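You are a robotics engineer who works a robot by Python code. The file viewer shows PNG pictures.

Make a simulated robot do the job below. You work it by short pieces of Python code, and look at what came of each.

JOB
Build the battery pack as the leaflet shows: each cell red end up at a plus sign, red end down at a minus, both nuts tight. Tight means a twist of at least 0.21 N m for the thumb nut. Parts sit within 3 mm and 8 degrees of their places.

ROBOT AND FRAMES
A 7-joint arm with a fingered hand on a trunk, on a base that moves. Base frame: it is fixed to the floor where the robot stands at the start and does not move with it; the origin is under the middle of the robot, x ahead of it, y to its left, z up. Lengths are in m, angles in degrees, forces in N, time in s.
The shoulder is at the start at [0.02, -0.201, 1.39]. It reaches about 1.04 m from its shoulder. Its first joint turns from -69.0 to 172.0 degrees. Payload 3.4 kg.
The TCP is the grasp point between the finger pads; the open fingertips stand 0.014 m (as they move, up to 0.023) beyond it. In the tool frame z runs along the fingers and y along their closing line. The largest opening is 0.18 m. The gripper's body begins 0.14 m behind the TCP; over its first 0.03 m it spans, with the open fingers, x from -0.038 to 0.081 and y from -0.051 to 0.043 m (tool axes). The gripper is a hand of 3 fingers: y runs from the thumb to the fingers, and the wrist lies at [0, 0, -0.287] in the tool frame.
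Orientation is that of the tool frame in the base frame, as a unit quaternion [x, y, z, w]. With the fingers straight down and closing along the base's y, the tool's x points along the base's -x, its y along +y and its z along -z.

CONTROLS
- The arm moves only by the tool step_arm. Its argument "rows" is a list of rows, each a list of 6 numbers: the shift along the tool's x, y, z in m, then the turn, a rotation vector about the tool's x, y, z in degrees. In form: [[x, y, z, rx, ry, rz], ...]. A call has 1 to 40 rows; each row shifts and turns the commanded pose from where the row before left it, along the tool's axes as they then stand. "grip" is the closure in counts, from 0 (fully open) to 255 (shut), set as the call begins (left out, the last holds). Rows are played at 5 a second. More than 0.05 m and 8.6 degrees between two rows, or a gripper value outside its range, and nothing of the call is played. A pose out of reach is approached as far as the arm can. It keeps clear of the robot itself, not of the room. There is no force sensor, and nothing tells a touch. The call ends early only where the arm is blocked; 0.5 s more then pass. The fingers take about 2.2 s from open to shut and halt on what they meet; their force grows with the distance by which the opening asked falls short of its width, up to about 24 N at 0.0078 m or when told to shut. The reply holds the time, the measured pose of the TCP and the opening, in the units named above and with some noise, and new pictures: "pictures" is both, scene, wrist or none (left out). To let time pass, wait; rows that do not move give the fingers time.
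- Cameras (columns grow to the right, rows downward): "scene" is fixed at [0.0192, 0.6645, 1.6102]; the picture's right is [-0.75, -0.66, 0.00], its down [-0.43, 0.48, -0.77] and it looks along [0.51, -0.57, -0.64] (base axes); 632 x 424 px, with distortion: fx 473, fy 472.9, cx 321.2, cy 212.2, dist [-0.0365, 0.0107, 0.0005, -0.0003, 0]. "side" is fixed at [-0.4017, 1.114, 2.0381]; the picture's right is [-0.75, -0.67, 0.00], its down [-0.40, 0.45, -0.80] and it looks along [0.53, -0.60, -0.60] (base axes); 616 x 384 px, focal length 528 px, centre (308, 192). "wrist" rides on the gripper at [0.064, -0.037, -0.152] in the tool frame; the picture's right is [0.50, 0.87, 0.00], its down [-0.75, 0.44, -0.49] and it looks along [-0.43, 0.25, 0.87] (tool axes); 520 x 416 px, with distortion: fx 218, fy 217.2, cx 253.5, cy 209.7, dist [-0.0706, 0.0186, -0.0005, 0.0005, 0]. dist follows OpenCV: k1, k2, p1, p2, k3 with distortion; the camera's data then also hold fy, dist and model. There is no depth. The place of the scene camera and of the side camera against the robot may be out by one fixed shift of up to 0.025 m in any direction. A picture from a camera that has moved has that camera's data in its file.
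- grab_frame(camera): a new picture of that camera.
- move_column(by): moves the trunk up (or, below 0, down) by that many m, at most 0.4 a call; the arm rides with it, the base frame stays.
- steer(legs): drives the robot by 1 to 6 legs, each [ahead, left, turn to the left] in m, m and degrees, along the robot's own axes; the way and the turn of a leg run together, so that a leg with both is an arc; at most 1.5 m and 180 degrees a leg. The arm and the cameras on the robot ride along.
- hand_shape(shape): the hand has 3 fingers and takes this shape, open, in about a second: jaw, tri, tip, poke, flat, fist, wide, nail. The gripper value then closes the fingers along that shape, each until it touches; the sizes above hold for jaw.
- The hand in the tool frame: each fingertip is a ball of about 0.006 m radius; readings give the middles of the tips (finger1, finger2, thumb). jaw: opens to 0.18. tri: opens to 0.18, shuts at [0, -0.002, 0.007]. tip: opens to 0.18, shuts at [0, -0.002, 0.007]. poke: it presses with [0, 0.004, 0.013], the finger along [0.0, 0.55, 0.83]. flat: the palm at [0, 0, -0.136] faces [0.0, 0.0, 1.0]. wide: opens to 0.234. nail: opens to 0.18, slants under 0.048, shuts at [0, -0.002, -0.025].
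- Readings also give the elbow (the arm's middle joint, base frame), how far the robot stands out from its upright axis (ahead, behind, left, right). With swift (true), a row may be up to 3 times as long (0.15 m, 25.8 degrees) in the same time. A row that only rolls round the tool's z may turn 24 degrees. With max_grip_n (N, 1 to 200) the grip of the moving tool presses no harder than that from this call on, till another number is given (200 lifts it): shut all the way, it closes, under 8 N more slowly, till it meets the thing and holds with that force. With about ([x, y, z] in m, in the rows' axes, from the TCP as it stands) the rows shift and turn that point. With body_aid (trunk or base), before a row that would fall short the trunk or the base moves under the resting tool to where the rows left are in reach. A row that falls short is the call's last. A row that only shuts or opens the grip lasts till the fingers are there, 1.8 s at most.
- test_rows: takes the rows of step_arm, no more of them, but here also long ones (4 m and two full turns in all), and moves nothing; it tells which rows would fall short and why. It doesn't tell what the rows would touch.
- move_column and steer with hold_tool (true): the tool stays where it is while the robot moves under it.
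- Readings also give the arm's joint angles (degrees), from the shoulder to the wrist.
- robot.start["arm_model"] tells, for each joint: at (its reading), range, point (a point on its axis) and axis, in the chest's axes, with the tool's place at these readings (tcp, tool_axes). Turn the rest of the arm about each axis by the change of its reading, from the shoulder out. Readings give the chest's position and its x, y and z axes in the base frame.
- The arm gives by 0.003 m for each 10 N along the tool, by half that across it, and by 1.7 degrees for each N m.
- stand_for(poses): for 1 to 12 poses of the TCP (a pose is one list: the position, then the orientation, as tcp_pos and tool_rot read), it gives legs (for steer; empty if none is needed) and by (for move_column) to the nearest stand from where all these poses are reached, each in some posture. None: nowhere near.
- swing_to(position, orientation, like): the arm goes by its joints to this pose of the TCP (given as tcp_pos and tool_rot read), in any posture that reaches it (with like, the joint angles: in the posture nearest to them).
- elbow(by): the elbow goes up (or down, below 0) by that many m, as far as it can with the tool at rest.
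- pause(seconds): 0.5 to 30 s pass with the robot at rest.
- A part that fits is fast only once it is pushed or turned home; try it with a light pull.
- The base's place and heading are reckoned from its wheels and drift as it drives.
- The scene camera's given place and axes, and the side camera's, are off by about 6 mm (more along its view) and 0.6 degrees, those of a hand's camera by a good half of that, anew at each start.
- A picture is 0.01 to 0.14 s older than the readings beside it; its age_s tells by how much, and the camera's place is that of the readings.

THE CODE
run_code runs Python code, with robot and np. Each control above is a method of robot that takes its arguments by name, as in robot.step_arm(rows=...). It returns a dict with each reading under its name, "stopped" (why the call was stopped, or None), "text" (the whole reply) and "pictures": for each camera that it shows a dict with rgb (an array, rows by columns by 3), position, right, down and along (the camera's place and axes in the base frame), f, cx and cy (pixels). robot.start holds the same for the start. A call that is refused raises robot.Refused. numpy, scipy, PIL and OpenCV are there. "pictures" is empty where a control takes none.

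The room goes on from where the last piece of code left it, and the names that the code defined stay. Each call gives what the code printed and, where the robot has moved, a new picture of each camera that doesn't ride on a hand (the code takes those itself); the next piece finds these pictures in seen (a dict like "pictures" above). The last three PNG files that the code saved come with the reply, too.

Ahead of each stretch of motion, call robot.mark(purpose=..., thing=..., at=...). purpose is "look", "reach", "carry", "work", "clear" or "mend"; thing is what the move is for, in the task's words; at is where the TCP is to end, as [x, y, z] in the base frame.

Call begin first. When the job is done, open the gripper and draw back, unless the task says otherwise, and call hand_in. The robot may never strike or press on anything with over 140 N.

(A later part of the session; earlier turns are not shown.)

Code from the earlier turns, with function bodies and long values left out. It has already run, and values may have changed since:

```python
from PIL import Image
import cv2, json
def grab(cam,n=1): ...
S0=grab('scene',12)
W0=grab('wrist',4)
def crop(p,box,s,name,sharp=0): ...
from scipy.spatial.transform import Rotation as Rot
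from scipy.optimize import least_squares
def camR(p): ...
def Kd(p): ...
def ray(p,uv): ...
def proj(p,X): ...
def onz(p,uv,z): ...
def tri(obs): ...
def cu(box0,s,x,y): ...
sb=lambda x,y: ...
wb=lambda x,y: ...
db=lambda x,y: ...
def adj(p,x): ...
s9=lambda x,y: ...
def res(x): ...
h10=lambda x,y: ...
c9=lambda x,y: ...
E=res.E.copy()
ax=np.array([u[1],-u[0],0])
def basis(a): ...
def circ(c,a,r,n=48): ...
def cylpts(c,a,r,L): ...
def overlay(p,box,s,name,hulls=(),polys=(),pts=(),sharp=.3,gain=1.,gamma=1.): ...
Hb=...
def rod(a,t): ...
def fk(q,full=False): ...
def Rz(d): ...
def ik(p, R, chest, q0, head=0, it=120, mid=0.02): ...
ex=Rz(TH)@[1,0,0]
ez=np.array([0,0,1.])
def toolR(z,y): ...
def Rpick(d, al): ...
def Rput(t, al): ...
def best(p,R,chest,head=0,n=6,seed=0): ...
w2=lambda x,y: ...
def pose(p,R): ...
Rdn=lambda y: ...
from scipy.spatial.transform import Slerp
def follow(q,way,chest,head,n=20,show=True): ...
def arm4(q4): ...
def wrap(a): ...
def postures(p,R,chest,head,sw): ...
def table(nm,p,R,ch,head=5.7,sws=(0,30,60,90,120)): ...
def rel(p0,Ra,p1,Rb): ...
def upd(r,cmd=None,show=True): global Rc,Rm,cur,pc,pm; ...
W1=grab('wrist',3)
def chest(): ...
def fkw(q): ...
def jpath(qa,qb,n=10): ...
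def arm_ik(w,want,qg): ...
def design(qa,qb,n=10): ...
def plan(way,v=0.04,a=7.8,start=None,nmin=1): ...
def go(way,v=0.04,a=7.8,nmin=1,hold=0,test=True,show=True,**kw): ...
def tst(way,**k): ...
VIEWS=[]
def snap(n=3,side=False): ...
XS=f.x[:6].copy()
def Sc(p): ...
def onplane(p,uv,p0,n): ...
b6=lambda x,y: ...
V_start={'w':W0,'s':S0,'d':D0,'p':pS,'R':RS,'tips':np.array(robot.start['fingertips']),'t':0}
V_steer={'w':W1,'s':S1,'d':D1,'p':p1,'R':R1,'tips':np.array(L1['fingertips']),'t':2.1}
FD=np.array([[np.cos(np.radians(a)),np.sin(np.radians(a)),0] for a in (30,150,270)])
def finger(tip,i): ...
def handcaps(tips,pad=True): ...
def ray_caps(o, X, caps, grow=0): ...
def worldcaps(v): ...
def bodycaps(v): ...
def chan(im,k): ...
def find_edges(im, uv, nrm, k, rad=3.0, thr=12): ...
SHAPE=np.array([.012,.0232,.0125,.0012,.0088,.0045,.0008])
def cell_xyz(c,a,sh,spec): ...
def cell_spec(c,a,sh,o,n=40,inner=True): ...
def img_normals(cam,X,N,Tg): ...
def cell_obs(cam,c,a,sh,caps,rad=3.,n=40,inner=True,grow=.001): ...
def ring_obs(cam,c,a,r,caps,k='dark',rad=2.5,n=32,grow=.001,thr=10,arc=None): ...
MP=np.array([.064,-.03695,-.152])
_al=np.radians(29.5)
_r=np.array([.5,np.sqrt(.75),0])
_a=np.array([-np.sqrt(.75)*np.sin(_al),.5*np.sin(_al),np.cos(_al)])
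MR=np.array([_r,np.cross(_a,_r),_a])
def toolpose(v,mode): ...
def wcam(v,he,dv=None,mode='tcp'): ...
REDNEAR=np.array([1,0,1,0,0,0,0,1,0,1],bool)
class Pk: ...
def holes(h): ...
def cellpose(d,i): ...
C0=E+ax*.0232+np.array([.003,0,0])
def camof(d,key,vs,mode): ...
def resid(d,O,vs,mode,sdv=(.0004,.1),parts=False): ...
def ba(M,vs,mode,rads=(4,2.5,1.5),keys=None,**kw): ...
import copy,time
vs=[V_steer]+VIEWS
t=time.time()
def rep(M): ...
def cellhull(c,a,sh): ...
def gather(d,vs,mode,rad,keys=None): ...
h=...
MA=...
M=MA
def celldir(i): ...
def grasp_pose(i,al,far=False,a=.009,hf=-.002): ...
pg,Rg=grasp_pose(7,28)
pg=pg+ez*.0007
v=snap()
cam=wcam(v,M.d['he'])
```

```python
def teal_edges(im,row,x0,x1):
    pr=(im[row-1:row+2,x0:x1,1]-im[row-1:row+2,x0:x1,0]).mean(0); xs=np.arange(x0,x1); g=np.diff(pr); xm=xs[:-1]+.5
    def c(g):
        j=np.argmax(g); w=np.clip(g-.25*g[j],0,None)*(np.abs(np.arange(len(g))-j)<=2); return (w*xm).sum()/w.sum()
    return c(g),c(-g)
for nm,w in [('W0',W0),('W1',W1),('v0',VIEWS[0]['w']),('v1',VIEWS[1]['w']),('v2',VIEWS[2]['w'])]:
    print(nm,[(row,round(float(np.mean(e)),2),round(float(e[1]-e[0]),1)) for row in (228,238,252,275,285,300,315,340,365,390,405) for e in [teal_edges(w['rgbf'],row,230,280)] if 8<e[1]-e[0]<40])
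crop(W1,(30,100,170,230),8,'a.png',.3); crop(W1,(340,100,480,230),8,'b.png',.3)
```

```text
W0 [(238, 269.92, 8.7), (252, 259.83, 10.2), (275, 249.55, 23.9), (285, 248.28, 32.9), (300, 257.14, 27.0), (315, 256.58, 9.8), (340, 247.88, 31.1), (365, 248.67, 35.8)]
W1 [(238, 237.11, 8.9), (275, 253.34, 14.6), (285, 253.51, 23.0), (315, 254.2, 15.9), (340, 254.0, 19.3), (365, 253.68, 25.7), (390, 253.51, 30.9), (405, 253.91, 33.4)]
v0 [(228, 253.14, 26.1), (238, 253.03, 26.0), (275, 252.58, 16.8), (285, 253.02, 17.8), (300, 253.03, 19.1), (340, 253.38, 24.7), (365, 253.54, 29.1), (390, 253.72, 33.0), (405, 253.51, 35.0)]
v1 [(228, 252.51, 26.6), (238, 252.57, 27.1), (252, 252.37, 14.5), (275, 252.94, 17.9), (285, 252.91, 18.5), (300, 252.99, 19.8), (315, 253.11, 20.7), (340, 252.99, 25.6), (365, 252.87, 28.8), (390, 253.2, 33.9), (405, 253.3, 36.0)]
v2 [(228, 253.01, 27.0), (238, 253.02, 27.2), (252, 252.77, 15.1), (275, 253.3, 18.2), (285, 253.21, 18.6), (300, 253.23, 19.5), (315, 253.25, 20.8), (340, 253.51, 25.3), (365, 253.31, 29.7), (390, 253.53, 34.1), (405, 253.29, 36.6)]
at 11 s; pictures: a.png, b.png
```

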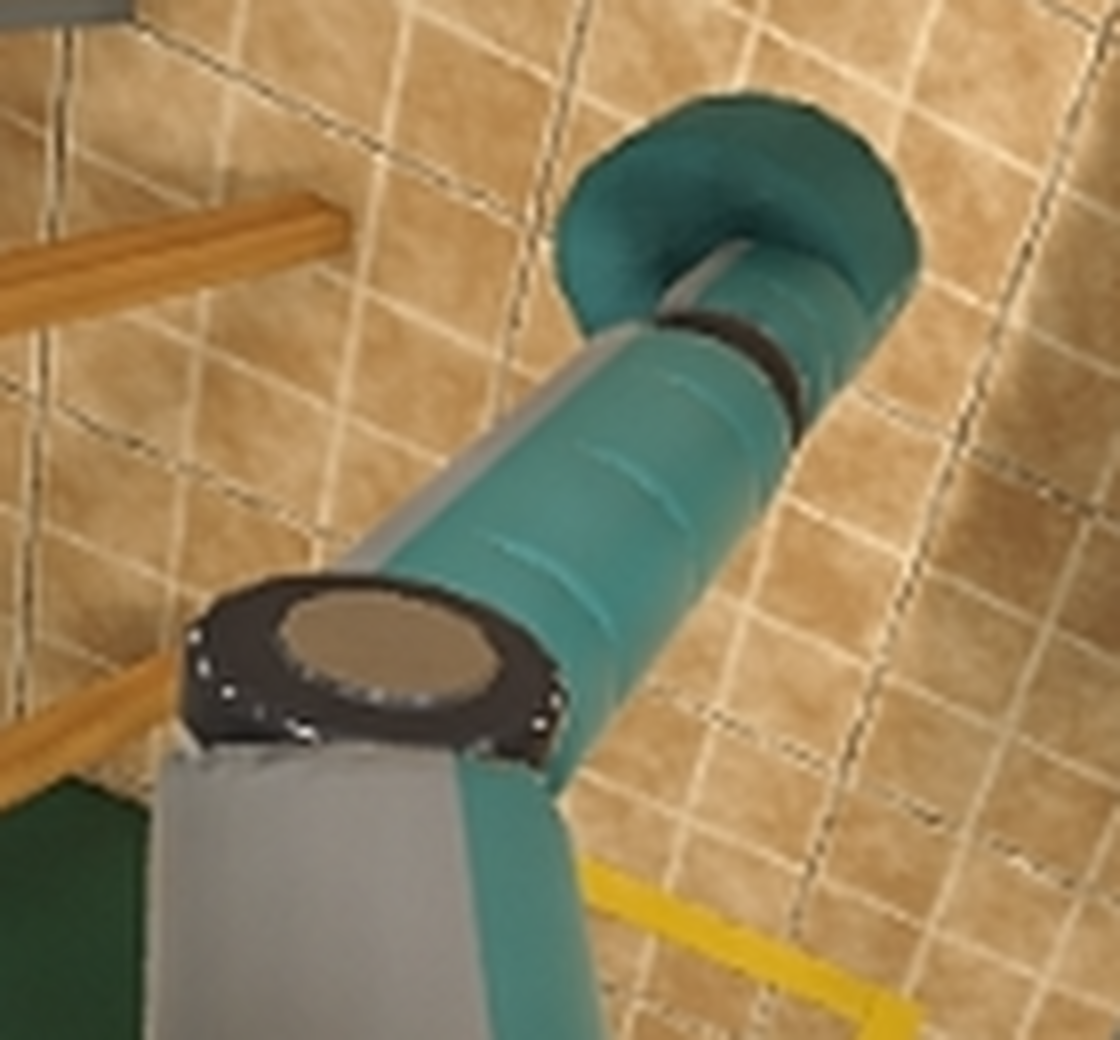

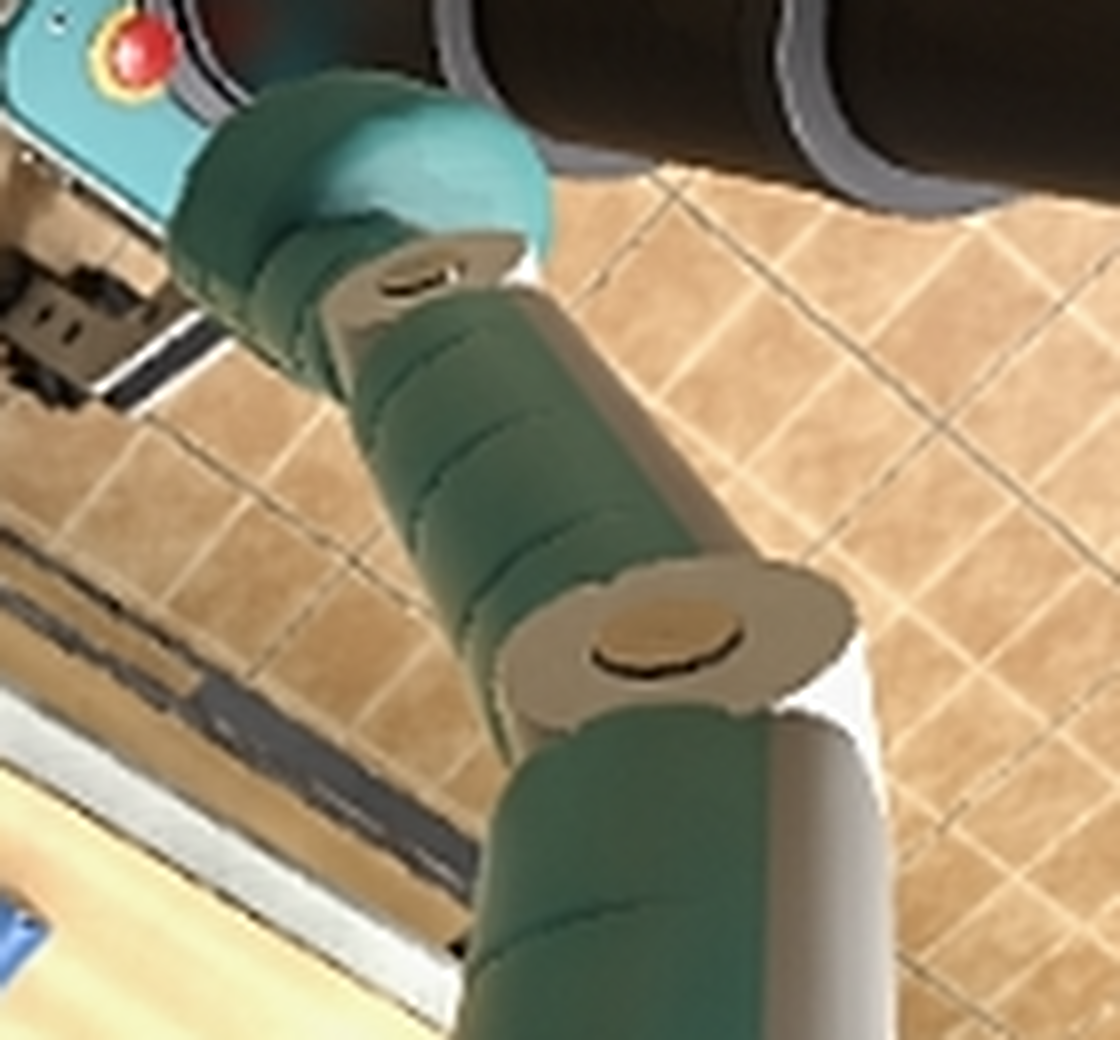

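```python
def f2pts():
    out=[]
    for rho,obs in [(.025,[(3,252.9),(2,252.95),(1,253.2),(.6,253.45)]),(.096,[(3,253.45),(1.5,253.9),(.9,253.7)])]:
        J,_=finger(FD[1]*rho+ez*.007,1)
        for s,u in obs:
            k=min(int(s),2); out.append((J[k]+(J[k+1]-J[k])*(s-k),u))
    return np.array([o[0] for o in out]),np.array([o[1] for o in out])
F2X,F2U=f2pts()
VT={'w':W0,'p':np.zeros(3),'R':np.eye(3)}
def tcam(he): return wcam(VT,he)
_res0=resid
def resid(d,O,vs,mode,parts=False,**k):
    r=_res0(d,O,vs,mode,parts=parts,**k)
    if parts: return r
    return np.r_[r,(proj(tcam(d['he']),F2X)[:,0]-F2U)/.12]
def setviews(M,vs):
    n=len(vs); dv=np.zeros((n,6)); m=min(n,len(M.d['dv'])); dv[:m]=M.d['dv'][:m]; M.d['dv']=dv
vs=[V_steer]+VIEWS; setviews(M,vs)
Mx=copy.deepcopy(M); O,o=ba(Mx,vs,'tcp',rads=(2.5,1.5),sdv=(.0006,.1)); rep(Mx); MA=Mx
for v,dv in zip(vs,Mx.d['dv']):
    pcam,Rcam=toolpose(v,'cam'); print(np.round(dv[:3]*1e3,1),np.round((pcam-v['p'])*1e3,1),np.round(np.degrees(dv[3:]),2),np.round(np.degrees(Rot.from_matrix(Rcam@v['R'].T).as_rotvec()),2))
Mx=copy.deepcopy(M); O,o=ba(Mx,vs,'cam',rads=(4,2.5,1.5),sdv=(.0006,.1)); rep(Mx); MB=Mx
```

```text
2.5 2167 524.2
1.5 2142 385.1
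he [0.94, 0.56, -0.78, -2.12, 1.97, 8.18, 2.78]
sc [-8.49, 1.73, 1.73, -1.71, 1.71, -12.04]
cz [886.49]
sh [12.68, 23.66, 13.25, 0.85, 8.74, 5.43, 1.54]
hold [488.16, 224.91, 902.42, 88.49, 33.78, 43.9, 13.19]
bias [-598.28, -191.91, -147.47, -99.63]
dv [[0.02, -0.25, -0.09, -1.28, -0.21, -0.21], [0.47, -0.37, -0.37, 0.26, -0.3, 1.08], [0.23, 0.51, 0.22, 1.2, 1.94, -1.69], [-0.7, 0.11, 0.24, -0.81, -1.25, 0.89]]
[ 0.  -0.3 -0.1] [ 1.5 -1.8  1.1] [-0.07 -0.01 -0.01] [-0.09  0.02 -0.03]
[ 0.5 -0.4 -0.4] [ 2.2 -0.6 -0.3] [ 0.01 -0.02  0.06] [ 0.11 -0.01  0.04]
[0.2 0.5 0.2] [ 2.4 -1.   2.3] [ 0.07  0.11 -0.1 ] [ 0.04 -0.07 -0.09]
[-0.7  0.1  0.2] [ 1.2 -0.2 -1.1] [-0.05 -0.07  0.05] [-0.06 -0.17  0.05]
4 2073 676.7
2.5 2159 518.1
1.5 2123 389.4
he [1.69, 0.08, -2.08, -3.48, 0.54, 8.21, 3.71]
sc [-8.39, 4.72, 5.93, -1.49, 2.16, -12.54]
cz [887.05]
sh [12.73, 23.74, 13.3, 0.85, 8.78, 5.45, 1.56]
hold [489.74, 225.96, 903.31, 88.14, 33.92, 44.09, 13.26]
bias [-595.3, -198.29, -150.48, -89.69]
dv [[-0.12, 0.09, -0.13, -0.87, 0.27, 0.86], [0.25, -0.82, 0.16, -0.74, -0.32, 0.64], [-0.25, 0.88, -1.57, 0.95, 2.3, -0.49], [0.14, -0.17, 1.55, 0.31, 0.25, -0.32]]
at 11 s; pictures: none, as the robot has not moved
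```

```python
M=MA
r=go([(pc-ez*.002,Rc)])
r=upd(robot.step_arm(rows=[[0]*6],grip=255,max_grip_n=12),(pc,Rc)); print(r['text'])
v=snap(); v['cells']=[i for i in range(10) if i!=7]; v['holes']=list(range(10))
cam=wcam(v,M.d['he'])
overlay(cam,(190,110,350,270),7,'a.png',hulls=[cellhull(*cellpose(M.d,i),M.d['sh']) for i in range(10)],pts=[v['tips']@Rm.T+pm])
```

```text
t 12.2 stop None tcp [ 0.4644 -0.1352  0.8962] err mm [-1.5 -0.1 -0.1] deg [0.02 0.16 0.2 ] open 0.0376 q [-14.9, 60.8, -60.8, 121.0, -60.3, -60.8, -70.0]
t 14.0 stop None tcp [ 0.4644 -0.1349  0.8966] err mm [-1.5  0.2  0.3] deg [ 0.02 -0.14  0.38] open 0.0192 q [-14.9, 60.8, -60.8, 121.0, -60.3, -60.8, -69.9]
time: 14.0
tcp_pos: [0.4644, -0.1349, 0.8966]
tool_rot: [0.634, -0.576, 0.347, -0.382]
opening: 0.0192
shape: jaw
fingertips: [[0.0161, 0.0058, 0.0067], [-0.0165, 0.0087, 0.0067], [0.0, -0.0087, 0.0064]]
joint angles: [-14.9, 60.8, -60.8, 121.0, -60.3, -60.8, -69.9]
elbow: [0.1065, -0.4616, 1.1804]
joints allow a turn about the tool's z of: [360.0, -110.0]
trunk travel left (down, up): [-0.496, 0.047]
robot x, y, heading: [0.0744, 0.0595, 6.0]
stands out: [0.389, 0.281, 0.269, 0.609]
chest position: [0.0728, 0.0537, 1.3899]
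chest axes: [[0.9945, 0.1047, -0.0017], [-0.1047, 0.9945, 0.0048], [0.0022, -0.0046, 1.0]]
at 14 s; pictures: scene, side, a.png
```

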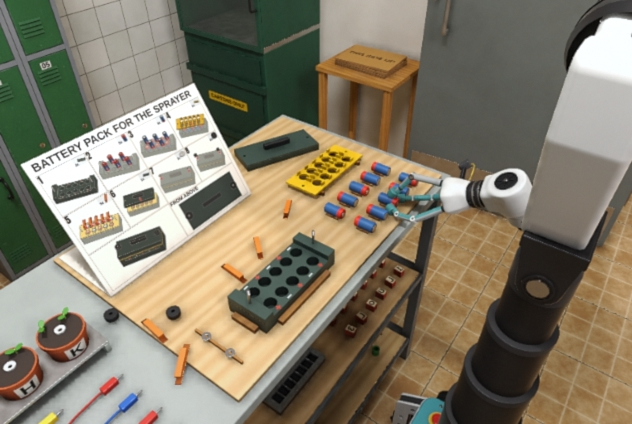

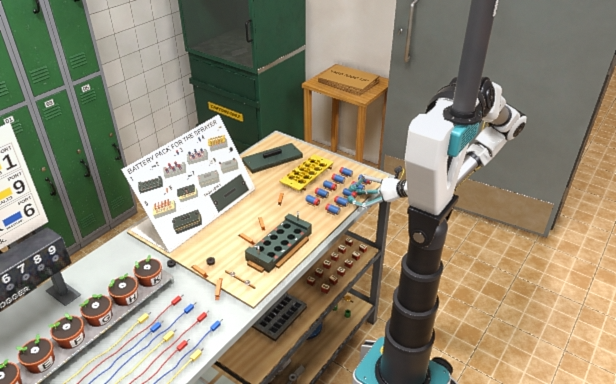

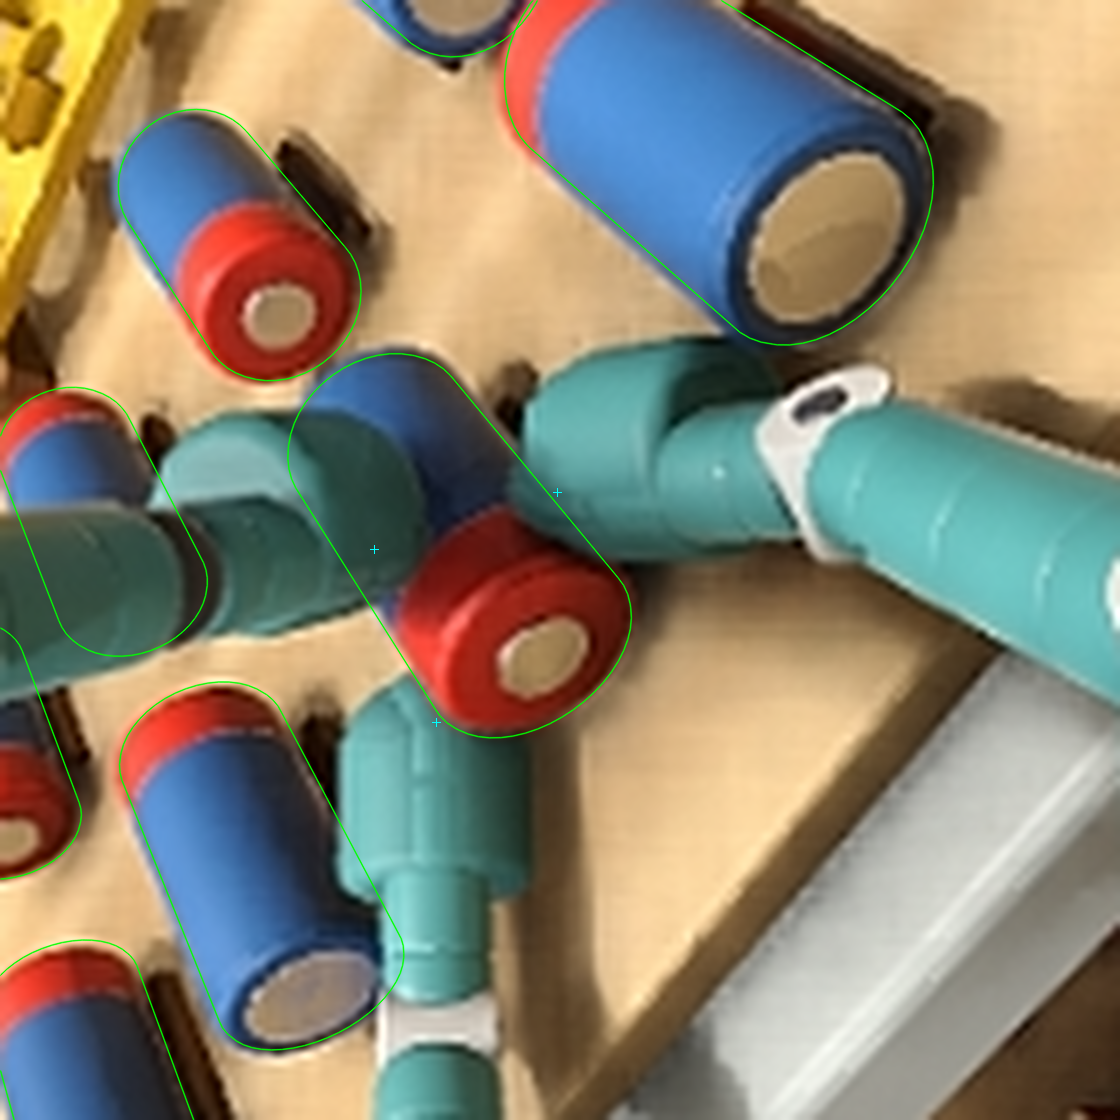

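```python
HH=holes(M.d['hold'])
robot.mark(purpose='carry',thing='first cell to a plus hole',at=[float(x) for x in HH[1]+ez*.03])
r=go([(pc+ez*.022,Rc)],v=.008); print(r['fingertips'])
v=snap(); v['cells']=[i for i in range(10) if i!=7]; v['holes']=list(range(10))
cam=wcam(v,M.d['he'])
overlay(cam,(190,110,350,270),7,'a.png',hulls=[cellhull(*cellpose(M.d,i),M.d['sh']) for i in v['cells']],pts=[v['tips']@Rm.T+pm])
crop(v['s'],(330,140,490,250),8,'b.png',.5)
```

```text
t 15.1 stop None tcp [ 0.4658 -0.135   0.9166] err mm [-0.1  0.1 -1.7] deg [-0.07  0.15  0.34] open 0.019 q [-15.3, 62.5, -60.4, 125.0, -58.5, -62.2, -72.2]
[[0.015, 0.0092, 0.0069], [-0.0165, 0.0087, 0.0067], [0.0002, -0.0065, 0.0054]]
at 15 s; pictures: scene, side, a.png, b.png
```

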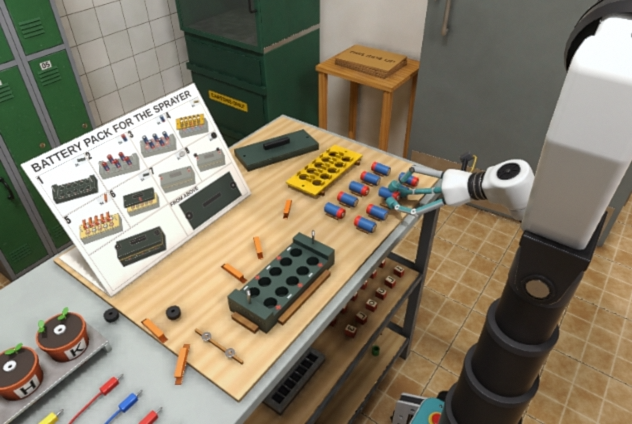

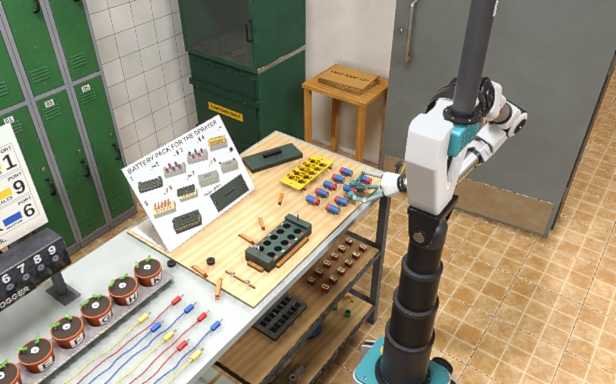

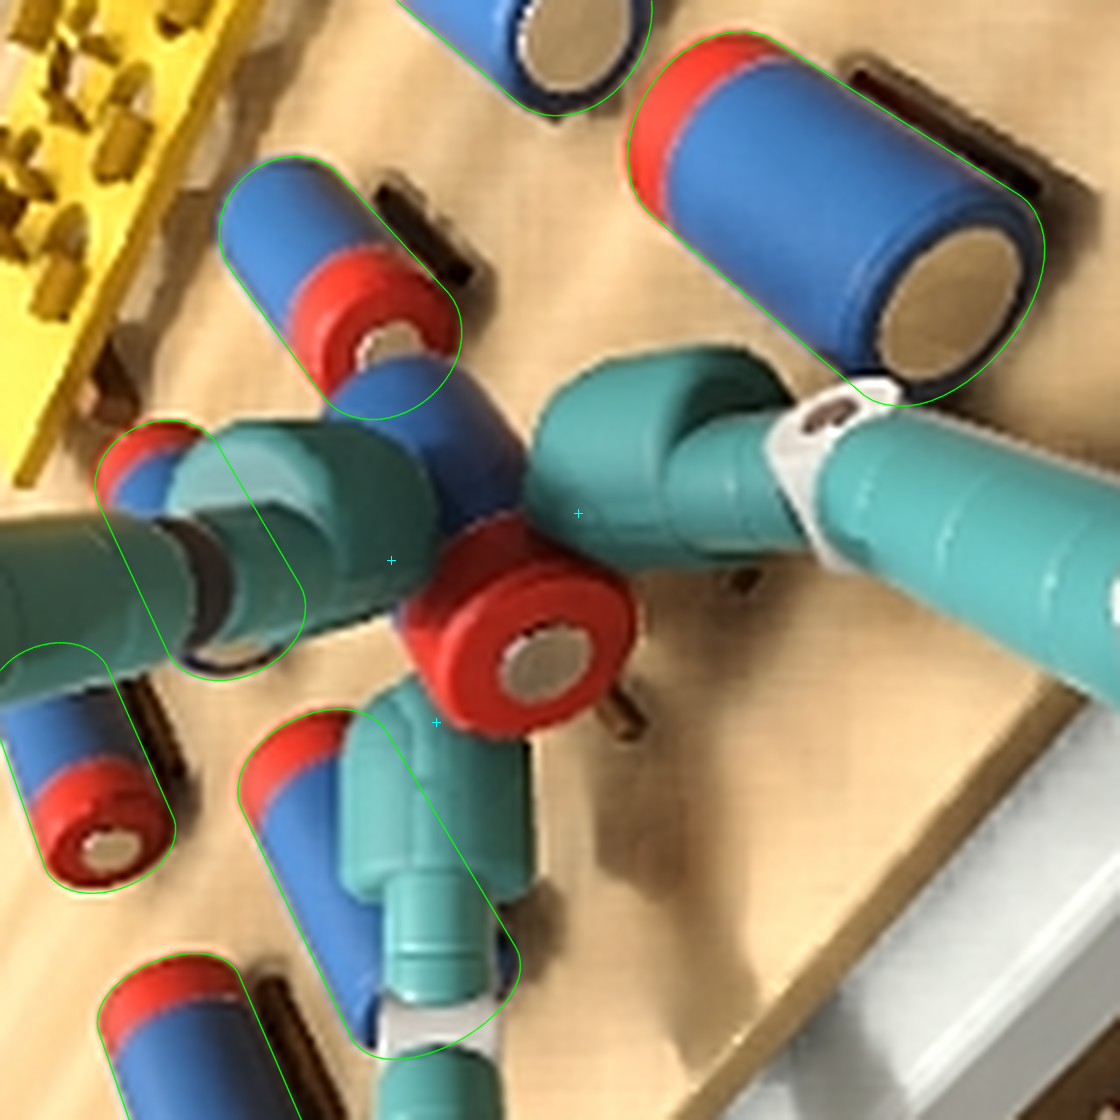

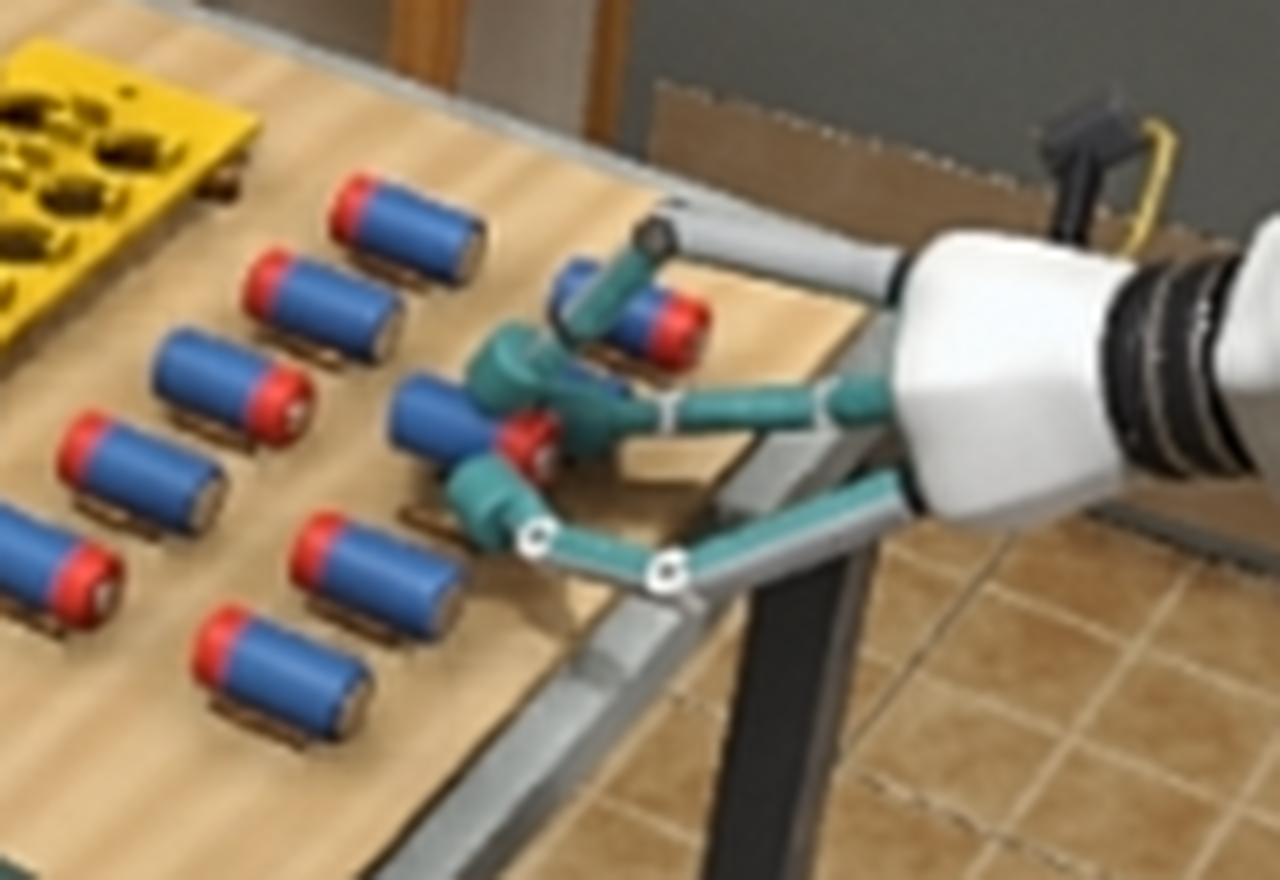

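```python
def tealmask(cam,d=2):
    key='teal%d'%d
    if key not in cam:
        im=cam['rgbf']; R,G,B=im[...,0],im[...,1],im[...,2]
        m=((G-R>.22*G+4)&(G>B-.06*G-3)&(G>25)).astype(np.uint8); m=cv2.morphologyEx(m,cv2.MORPH_OPEN,np.ones((3,3),np.uint8))
        cam[key]=cv2.dilate(m,cv2.getStructuringElement(cv2.MORPH_ELLIPSE,(2*d+1,2*d+1)))
    return cam[key]
def notteal(cam,e,d=2):
    m=tealmask(cam,d); i=np.clip(np.round(e).astype(int),0,[m.shape[1]-1,m.shape[0]-1]); return m[i[:,1],i[:,0]]==0
def thin(v): return [(v['p']+v['R']@a,v['p']+v['R']@b,r) for a,b,r in handcaps(v['tips'],pad=False)]
def rho(r): return np.sign(r)*np.sqrt(2*np.log1p(r*r/2))
def fit_held(v,c0,d0,redtop,dv=None,use_scene=True,rads=(5,3,2,1.5),show=None,sx=.0007):
    # c0: centre, d0: axis towards the free end (tool frame)
    d=M.d; dv=np.zeros(6) if dv is None else dv; p=v['p']+dv[:3]; R=Rot.from_rotvec(dv[3:]).as_matrix()@v['R']
    cams=[wcam(v,d['he'],dv)]+([adj(v['s'],d['sc'])] if use_scene else []); sg=-1 if redtop else 1
    b1,b2=basis(d0); x=np.r_[c0,0,0,0,0,0]
    def un(x): a=d0+b1*x[3]+b2*x[4]; return x[:3],a/np.linalg.norm(a)
    def W(x,k): c,a=un(x); return p+R@c+(x[5:8] if k else 0),sg*(R@a)
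    for rad in rads:
        O=[]
        for k,cam in enumerate(cams):
            sp,e,n=cell_obs(cam,*W(x,k),d['sh'],thin(v)+(bodycaps(v) if k else []),rad=rad if k==0 else min(rad,2),n=72 if k==0 else 30,inner=k==0,grow=0)
            ok=notteal(cam,e,2 if k==0 else 1); O.append((tuple(s[ok] for s in sp),e[ok],n[ok]))
        def rs(x):
            r=[rho((((proj(cam,cell_xyz(*W(x,k),d['sh'],sp))-e)*n).sum(1)+d['bias'][1-k]*(sp[0]<3))/.35) for k,(cam,(sp,e,n)) in enumerate(zip(cams,O)) if len(e)]
            c,a=un(x); xm=(c+a*(.007-c[2])/a[2])[0]-(v['tips'][0,0]+v['tips'][1,0])/2*.5
            return np.concatenate(r+[[xm/sx],(x[:3]-c0)/.004,x[3:5]/.15,x[5:8]/.0006])
        o=least_squares(rs,x,x_scale='jac'); x=o.x
    c,a=un(x); C=np.linalg.inv(o.jac.T@o.jac)
    print('held c',np.round(c*1e3,1),'tilt yz %.1f xz %.1f'%(np.degrees(np.arctan2(-a[1],a[2])),np.degrees(np.arcsin(a[0]))),'n',[len(q[1]) for q in O],'cost %.0f'%o.cost,'sd',np.round(np.sqrt(np.diag(C))[:5]*1e3,1),'sc',np.round(x[5:]*1e3,1))
    if show:
        out=[]
        for k,cam in enumerate(cams):
            u=np.round(proj(cam,W(x,k)[0])).astype(int); h=(60,24)[k]; s=(6,15)[k]; box=(u[0]-h,u[1]-h,u[0]+h,u[1]+h)
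            im=overlay(cam,box,s,show,hulls=[cellhull(*W(x,k),d['sh'])],polys=[circ(hh,ez,d['hold'][6]) for hh in holes(d['hold']) if np.linalg.norm(hh-p)<.15])
            for q in O[k][1]: cv2.circle(im,tuple(int(t) for t in np.round((q-box[:2]+.5)*s-.5)),2,(255,255,0),-1)
            out.append(im)
        Image.fromarray(np.concatenate(out,1)).save(show)
    return c,a
c7,_=cellpose(M.d,7); c0=Rg.T@(c7-(pg-ez*.002)); d0=Rg.T@celldir(7); print(c0,d0)
hc,hd=fit_held(VIEWS[-1],c0,d0,True,use_scene=False,show='a.png')
hc,hd=fit_held(VIEWS[-1],c0,d0,True,show='a.png')
ex=Rz(np.degrees(M.d['hold'][3]))@[1,0,0]; ey=np.cross(ez,ex); td=-(.044*ex+.034*ey); td/=np.linalg.norm(td)
def put_pose(hole,hc,hd,t,h):
    # cell upright, its lower end h above the hole's rim; thumb towards t
    u=np.array([0,-1.,0]); u-=hd*(u@hd); u/=np.linalg.norm(u)
    R=np.c_[-ez,t,np.cross(-ez,t)]@np.c_[hd,u,np.cross(hd,u)].T
    return hole+ez*h-R@(hc+hd*M.d['sh'][1]),R
ph,Rh=put_pose(HH[1],hc,hd,td,.035); print(ph)
mid=Slerp([0,1],Rot.from_matrix([Rc,Rh]))
way=[(pc+ez*.04+ex*.01,mid(.04).as_matrix()),((pc+ph)/2+ez*.06+ex*.02,mid(.5).as_matrix()),(ph+ez*.025,mid(.95).as_matrix()),(ph,Rh)]
tst(way); print(np.degrees(Rot.from_matrix(Rh@Rc.T).as_rotvec()),mid(.5).as_matrix())
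```

```text
[0.     0.0012 0.0187] [-0.0046 -0.4695  0.8829]
held c [ 1.3  2.4 20. ] tilt yz 25.0 xz 1.0 n [95] cost 11 sd [0.2 0.1 0.5 3.6 4.8] sc [0. 0. 0.]
held c [ 1.5  2.3 19.4] tilt yz 24.7 xz 0.9 n [93, 32] cost 22 sd [0.1 0.1 0.4 3.2 4.4] sc [-0.8 -0.3 -0.2]
[0.5004 0.2527 0.9778]
20 every row is in reach
[  99.0166   42.5729 -107.958 ] [[-0.7726 -0.2258  0.5934]
 [-0.3444  0.9342 -0.093 ]
 [-0.5334 -0.2762 -0.7995]]
at 15 s; pictures: scene, side, a.png
```

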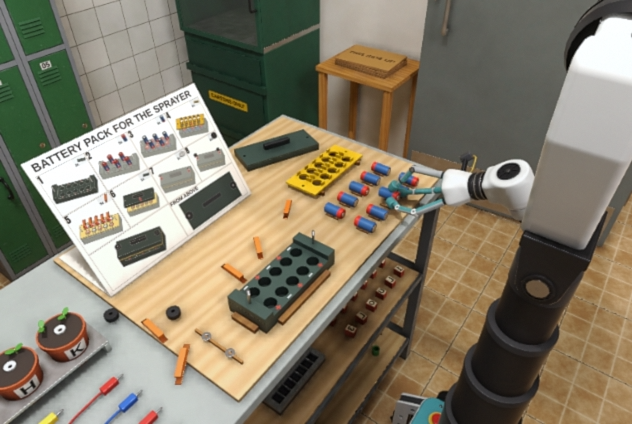

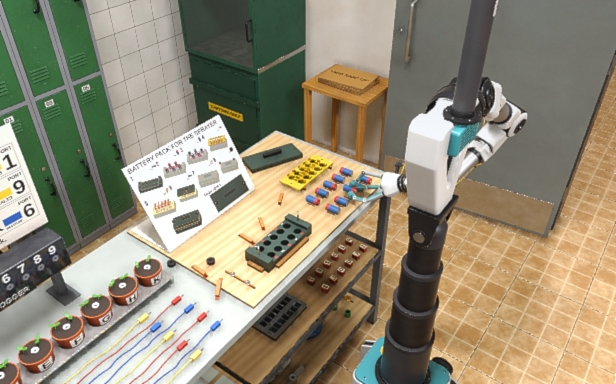

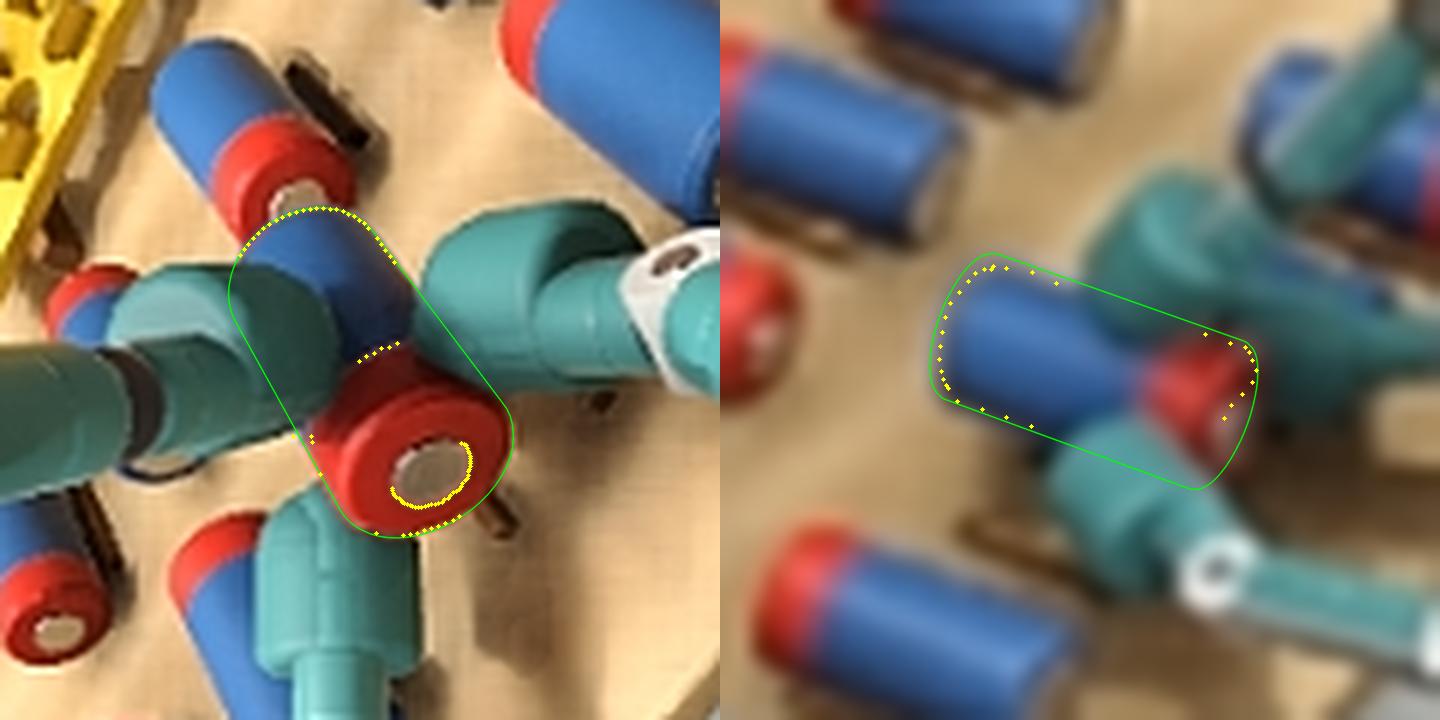

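```python
_fe=find_edges
def find_edges(im,uv,nrm,k,rad=3.,thr=12): return _fe(im,uv,nrm,k,rad,min(thr,13))
ONTABLE=[i for i in range(10) if i!=7]; FILLED={}
def sd_box(X,c,R,h):
    q=np.abs((X-c)@R)-h; return np.linalg.norm(np.maximum(q,0),axis=1)+np.minimum(q.max(1),0)
def sd_cyl(X,c,a,r,h):
    D=X-c; s=D@a; q=np.c_[np.linalg.norm(D-np.outer(s,a),axis=1)-r,np.abs(s)-h]; return np.linalg.norm(np.maximum(q,0),axis=1)+np.minimum(q.max(1),0)
CELLTOP=.022
def obstacles(skip=()):
    d=M.d; hc_=d['hold'][:3]; Rh=Rz(np.degrees(d['hold'][3])); zt=d['cz'][0]-.0126; H=holes(d['hold'])
    O={'table':lambda X:sd_box(X,np.array([.70,.3,zt-.02]),Rh,np.array([.335,.68,.02])),
       'holder':lambda X:sd_box(X,hc_-ez*.015,Rh,np.array([.046,.111,.015])),
       'plate':lambda X:sd_box(X,np.array([.689,-.131,.885]),Rh,np.array([.047,.112,.016]))}
    for s in (1,-1):
        O['block%d'%s]=lambda X,s=s:sd_box(X,hc_+Rh@[0,s*.0995,.0075],Rh,np.array([.046,.0115,.0085]))
        O['stud%d'%s]=lambda X,s=s:sd_cyl(X,hc_+Rh@[0,s*.0995,.03],ez,.003,.024)
    for i in ONTABLE: O['cell%d'%i]=lambda X,i=i:sd_cyl(X,*cellpose(d,i),.0126,.0245)
    for i in FILLED: O['in%d'%i]=lambda X,i=i:sd_cyl(X,H[i]+ez*(CELLTOP-.024),ez,.0128,.024)
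    for k,fn in globals().get('EXTRA',{}).items(): O[k]=fn
    return {k:v for k,v in O.items() if k not in skip}
def spheres(tips,pad=False):
    P=[];Rr=[]
    for a,b,r in handcaps(tips,pad)+[(np.array([0,0,-.165]),np.array([0,0,-.29]),.055),(np.array([.04,-.02,-.16]),np.array([.07,-.04,-.16]),.022)]:
        n=max(2,int(np.linalg.norm(b-a)/(r*.6))+1); P.append(a+(b-a)*np.linspace(0,1,n)[:,None]); Rr+=[r]*n
    return np.concatenate(P),np.array(Rr)
def clear(poses,tips,held=None,skip=(),pad=False,top=4):
    P,Rr=spheres(tips,pad); O=obstacles(skip); out={}
    if held is not None:
        Hh=cellhull(held[0],held[1],M.d['sh'])[::4]; P=np.r_[P,Hh]; Rr=np.r_[Rr,np.zeros(len(Hh))]
    for j,(p,R) in enumerate(poses):
        X=p+P@R.T
        for k,fn in O.items():
            dd=(fn(X)-Rr).min()
            if k not in out or dd<out[k][0]: out[k]=(dd,j)
    return [(k,round(v[0]*1e3,1),v[1]) for k,v in sorted(out.items(),key=lambda kv:kv[1][0])[:top]]
def dense(way,**k):
    _,pp,RR=plan(way,**k); out=[]
    for i in range(len(pp)-1):
        sl=Slerp([0,1],Rot.from_matrix(RR[i:i+2]))
        for s in (.34,.67,1): out.append((pp[i]+(pp[i+1]-pp[i])*s,sl(s).as_matrix()))
    return out
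print(clear(dense(way),cur['fingertips'],(hc,hd),top=8))
```

```text
[('stud-1', np.float64(13.9), 38), ('cell6', np.float64(20.4), 0), ('cell8', np.float64(21.2), 0), ('table', np.float64(28.1), 0), ('cell2', np.float64(34.7), 0), ('holder', np.float64(35.0), 59), ('block-1', np.float64(45.4), 38), ('block1', np.float64(46.1), 59)]
at 15 s; pictures: none, as the robot has not moved
```

```python
r=go(way); print(r['fingertips'],r['elbow'])
v=snap(side=True); v['cells']=list(ONTABLE); v['holes']=list(range(10)); v['pc']=pc.copy(); v['Rc']=Rc.copy()
hc,hd=fit_held(v,hc,hd,True,show='a.png')
cam=wcam(v,M.d['he'])
overlay(cam,(0,0,520,416),2,'b.png',hulls=[cellhull(*cellpose(M.d,i),M.d['sh']) for i in v['cells']],polys=[circ(h,ez,.0132) for h in HH])
```

```text
t 20.5 stop None tcp [0.4995 0.2543 0.9794] err mm [-0.9  1.6  1.6] deg [ 0.14 -0.13 -0.11] open 0.0169 q [10.1, -12.8, -48.2, 114.0, -7.4, -105.9, 9.2]
[[0.0156, 0.0095, 0.0062], [-0.0172, 0.0097, 0.0076], [-0.0007, -0.007, 0.0059]] [0.1875, -0.0217, 1.0318]
held c [ 1.9  3.7 20.2] tilt yz 20.5 xz 0.8 n [110, 26] cost 47 sd [0.2 0.1 0.4 4.6 3.3] sc [-1.5 -3.2  0.9]
at 21 s; pictures: scene, side, a.png, b.png
```

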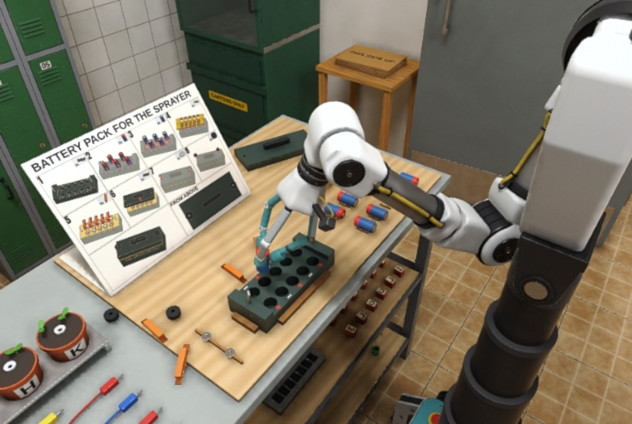

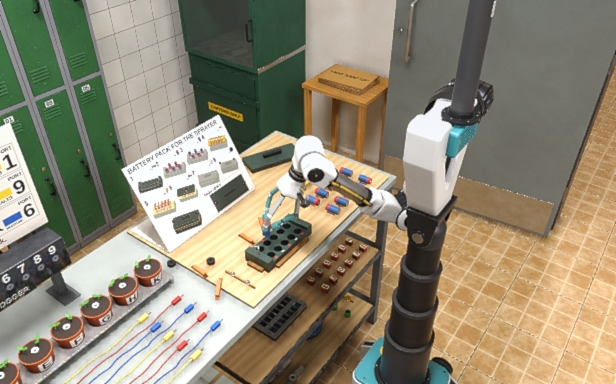

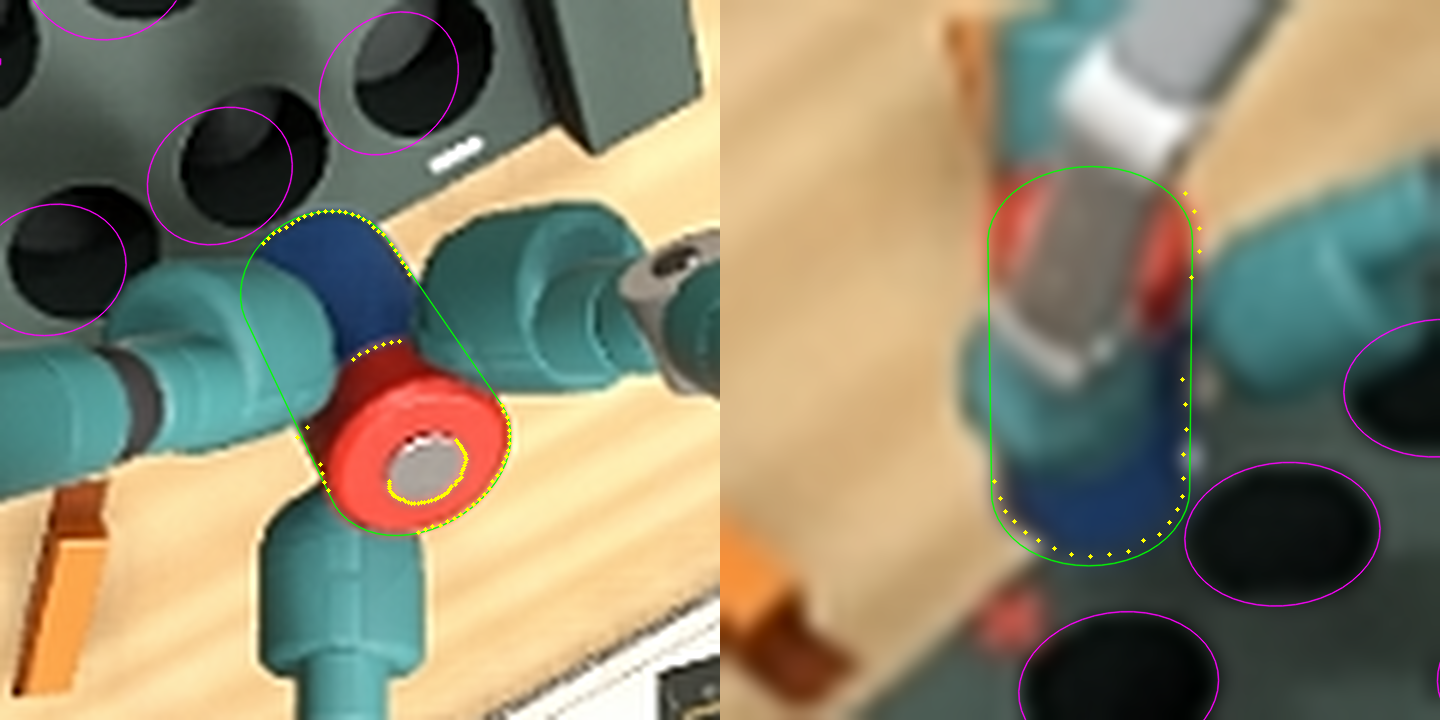

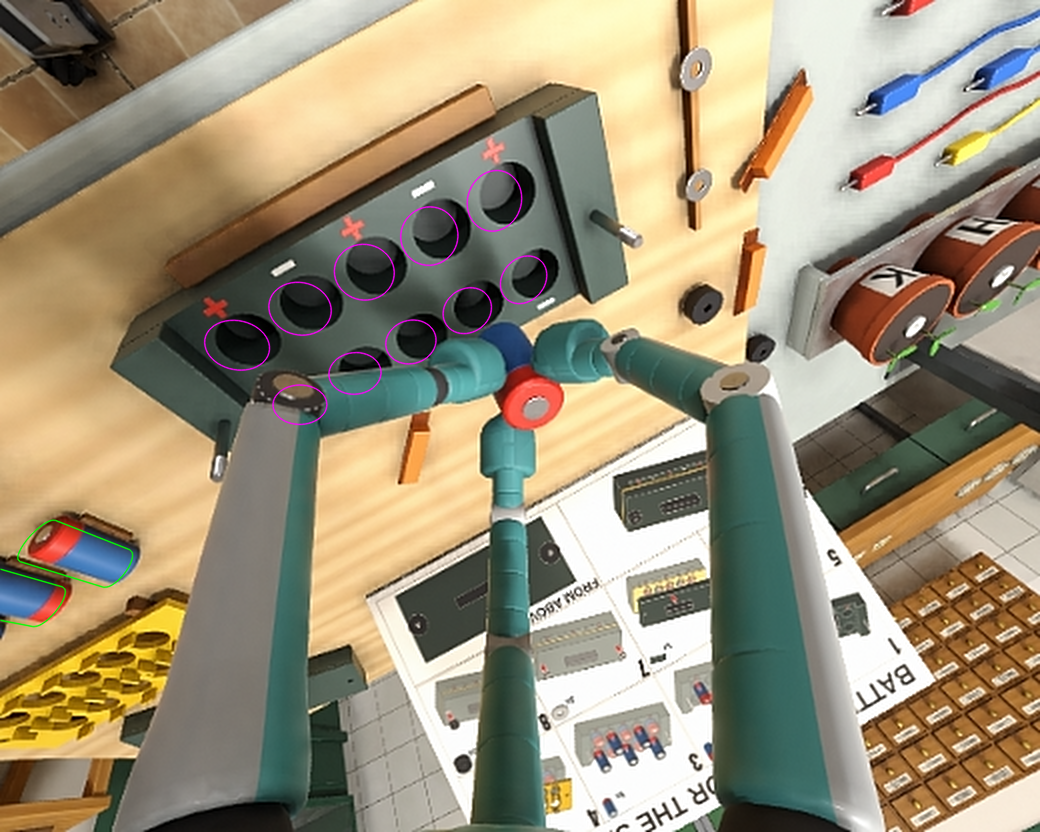

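```python
def heldcaps(v,hc,hd): return [(v['p']+v['R']@(hc-hd*.014),v['p']+v['R']@(hc+hd*.014),.016)]
v['extra']=heldcaps(v,hc,hd)
for x in VIEWS[3:5]: x['extra']=heldcaps(x,hc,hd)
_ro=ring_obs
def ring_obs(cam,c,a,r,caps,**k):
    U,e,n=_ro(cam,c,a,r,caps,**k)
    if cam['f']<300 and len(e): ok=notteal(cam,e,2); return U[ok],e[ok],n[ok]
    return U,e,n
Image.fromarray(tealmask(v['w'])*255).save('b.png')
vs=[V_steer]+VIEWS[:3]+VIEWS[4:]; setviews(M,vs)
Mx=copy.deepcopy(M)
# coarse step: clicked hole centres in the new wrist picture
hw=onz(wcam(v,M.d['he']),[w2(532,271),w2(478,303),w2(507,192),w2(440,229),w2(374,266),w2(310,302),w2(246,338)],M.d['hold'][2])
dl=(hw-HH[[0,1,5,6,7,8,9]]); print(dl*1e3); Mx.d['hold'][:3]+=dl.mean(0)
sc=least_squares(lambda x:np.r_[(proj(adj(S0,x),holes(Mx.d['hold']))-proj(adj(S0,M.d['sc']),HH)).ravel(),(proj(adj(S0,x),E)-proj(adj(S0,M.d['sc']),E)).ravel(),(x-M.d['sc'])/.02],M.d['sc']).x; Mx.d['sc']=sc
O,o=ba(Mx,vs,'tcp',rads=(3,2,1.5),sdv=(.0005,.1)); rep(Mx)
print([(x[0],x[2],len(x[4])) for x in O if x[1]=='hole' and x[0]!='s'])
cam=camof(Mx.d,len(vs)-1,vs,'tcp')
overlay(cam,(80,50,320,230),6,'a.png',polys=[circ(h,ez,Mx.d['hold'][6]) for h in holes(Mx.d['hold'])])
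```

```text
[[-2.8683  5.6968  0.    ]
 [-1.6545  6.8056  0.    ]
 [-1.7292  6.8441  0.    ]
 [-1.2911  5.7698  0.    ]
 [-1.0392  5.2472  0.    ]
 [-1.1557  5.5614  0.    ]
 [-1.545   5.4608  0.    ]]
3 3276 971.9
2 3265 807.6
1.5 3247 708.4
he [0.01, 1.14, 0.0, -2.2, 0.63, 8.12, 1.34]
sc [-12.84, 11.01, 11.63, 0.1, 4.2, -10.03]
cz [884.86]
sh [12.73, 23.72, 13.51, 0.44, 8.81, 5.46, 1.81]
hold [489.35, 230.55, 900.76, 91.89, 34.25, 44.34, 13.73]
bias [-516.19, -186.46, -301.61, -189.49]
dv [[-0.16, -0.24, 0.24, -0.62, -0.05, 0.91], [0.47, -0.78, -0.09, 0.32, -0.91, 1.19], [0.34, 0.8, 0.25, 1.78, 0.73, -1.62], [-0.4, 0.46, 0.06, -0.59, -1.75, 0.9], [-0.06, 0.11, -0.07, 0.68, 0.19, -0.94], [-0.18, -0.35, -0.4, -0.08, -0.14, -0.71]]
[(0, 4, 7), (1, 3, 18), (1, 7, 24), (1, 8, 24), (1, 9, 9), (5, 0, 24), (5, 1, 19), (5, 2, 13), (5, 5, 24), (5, 6, 24), (5, 7, 24), (5, 8, 24), (5, 9, 24)]
at 21 s; pictures: b.png, a.png
```

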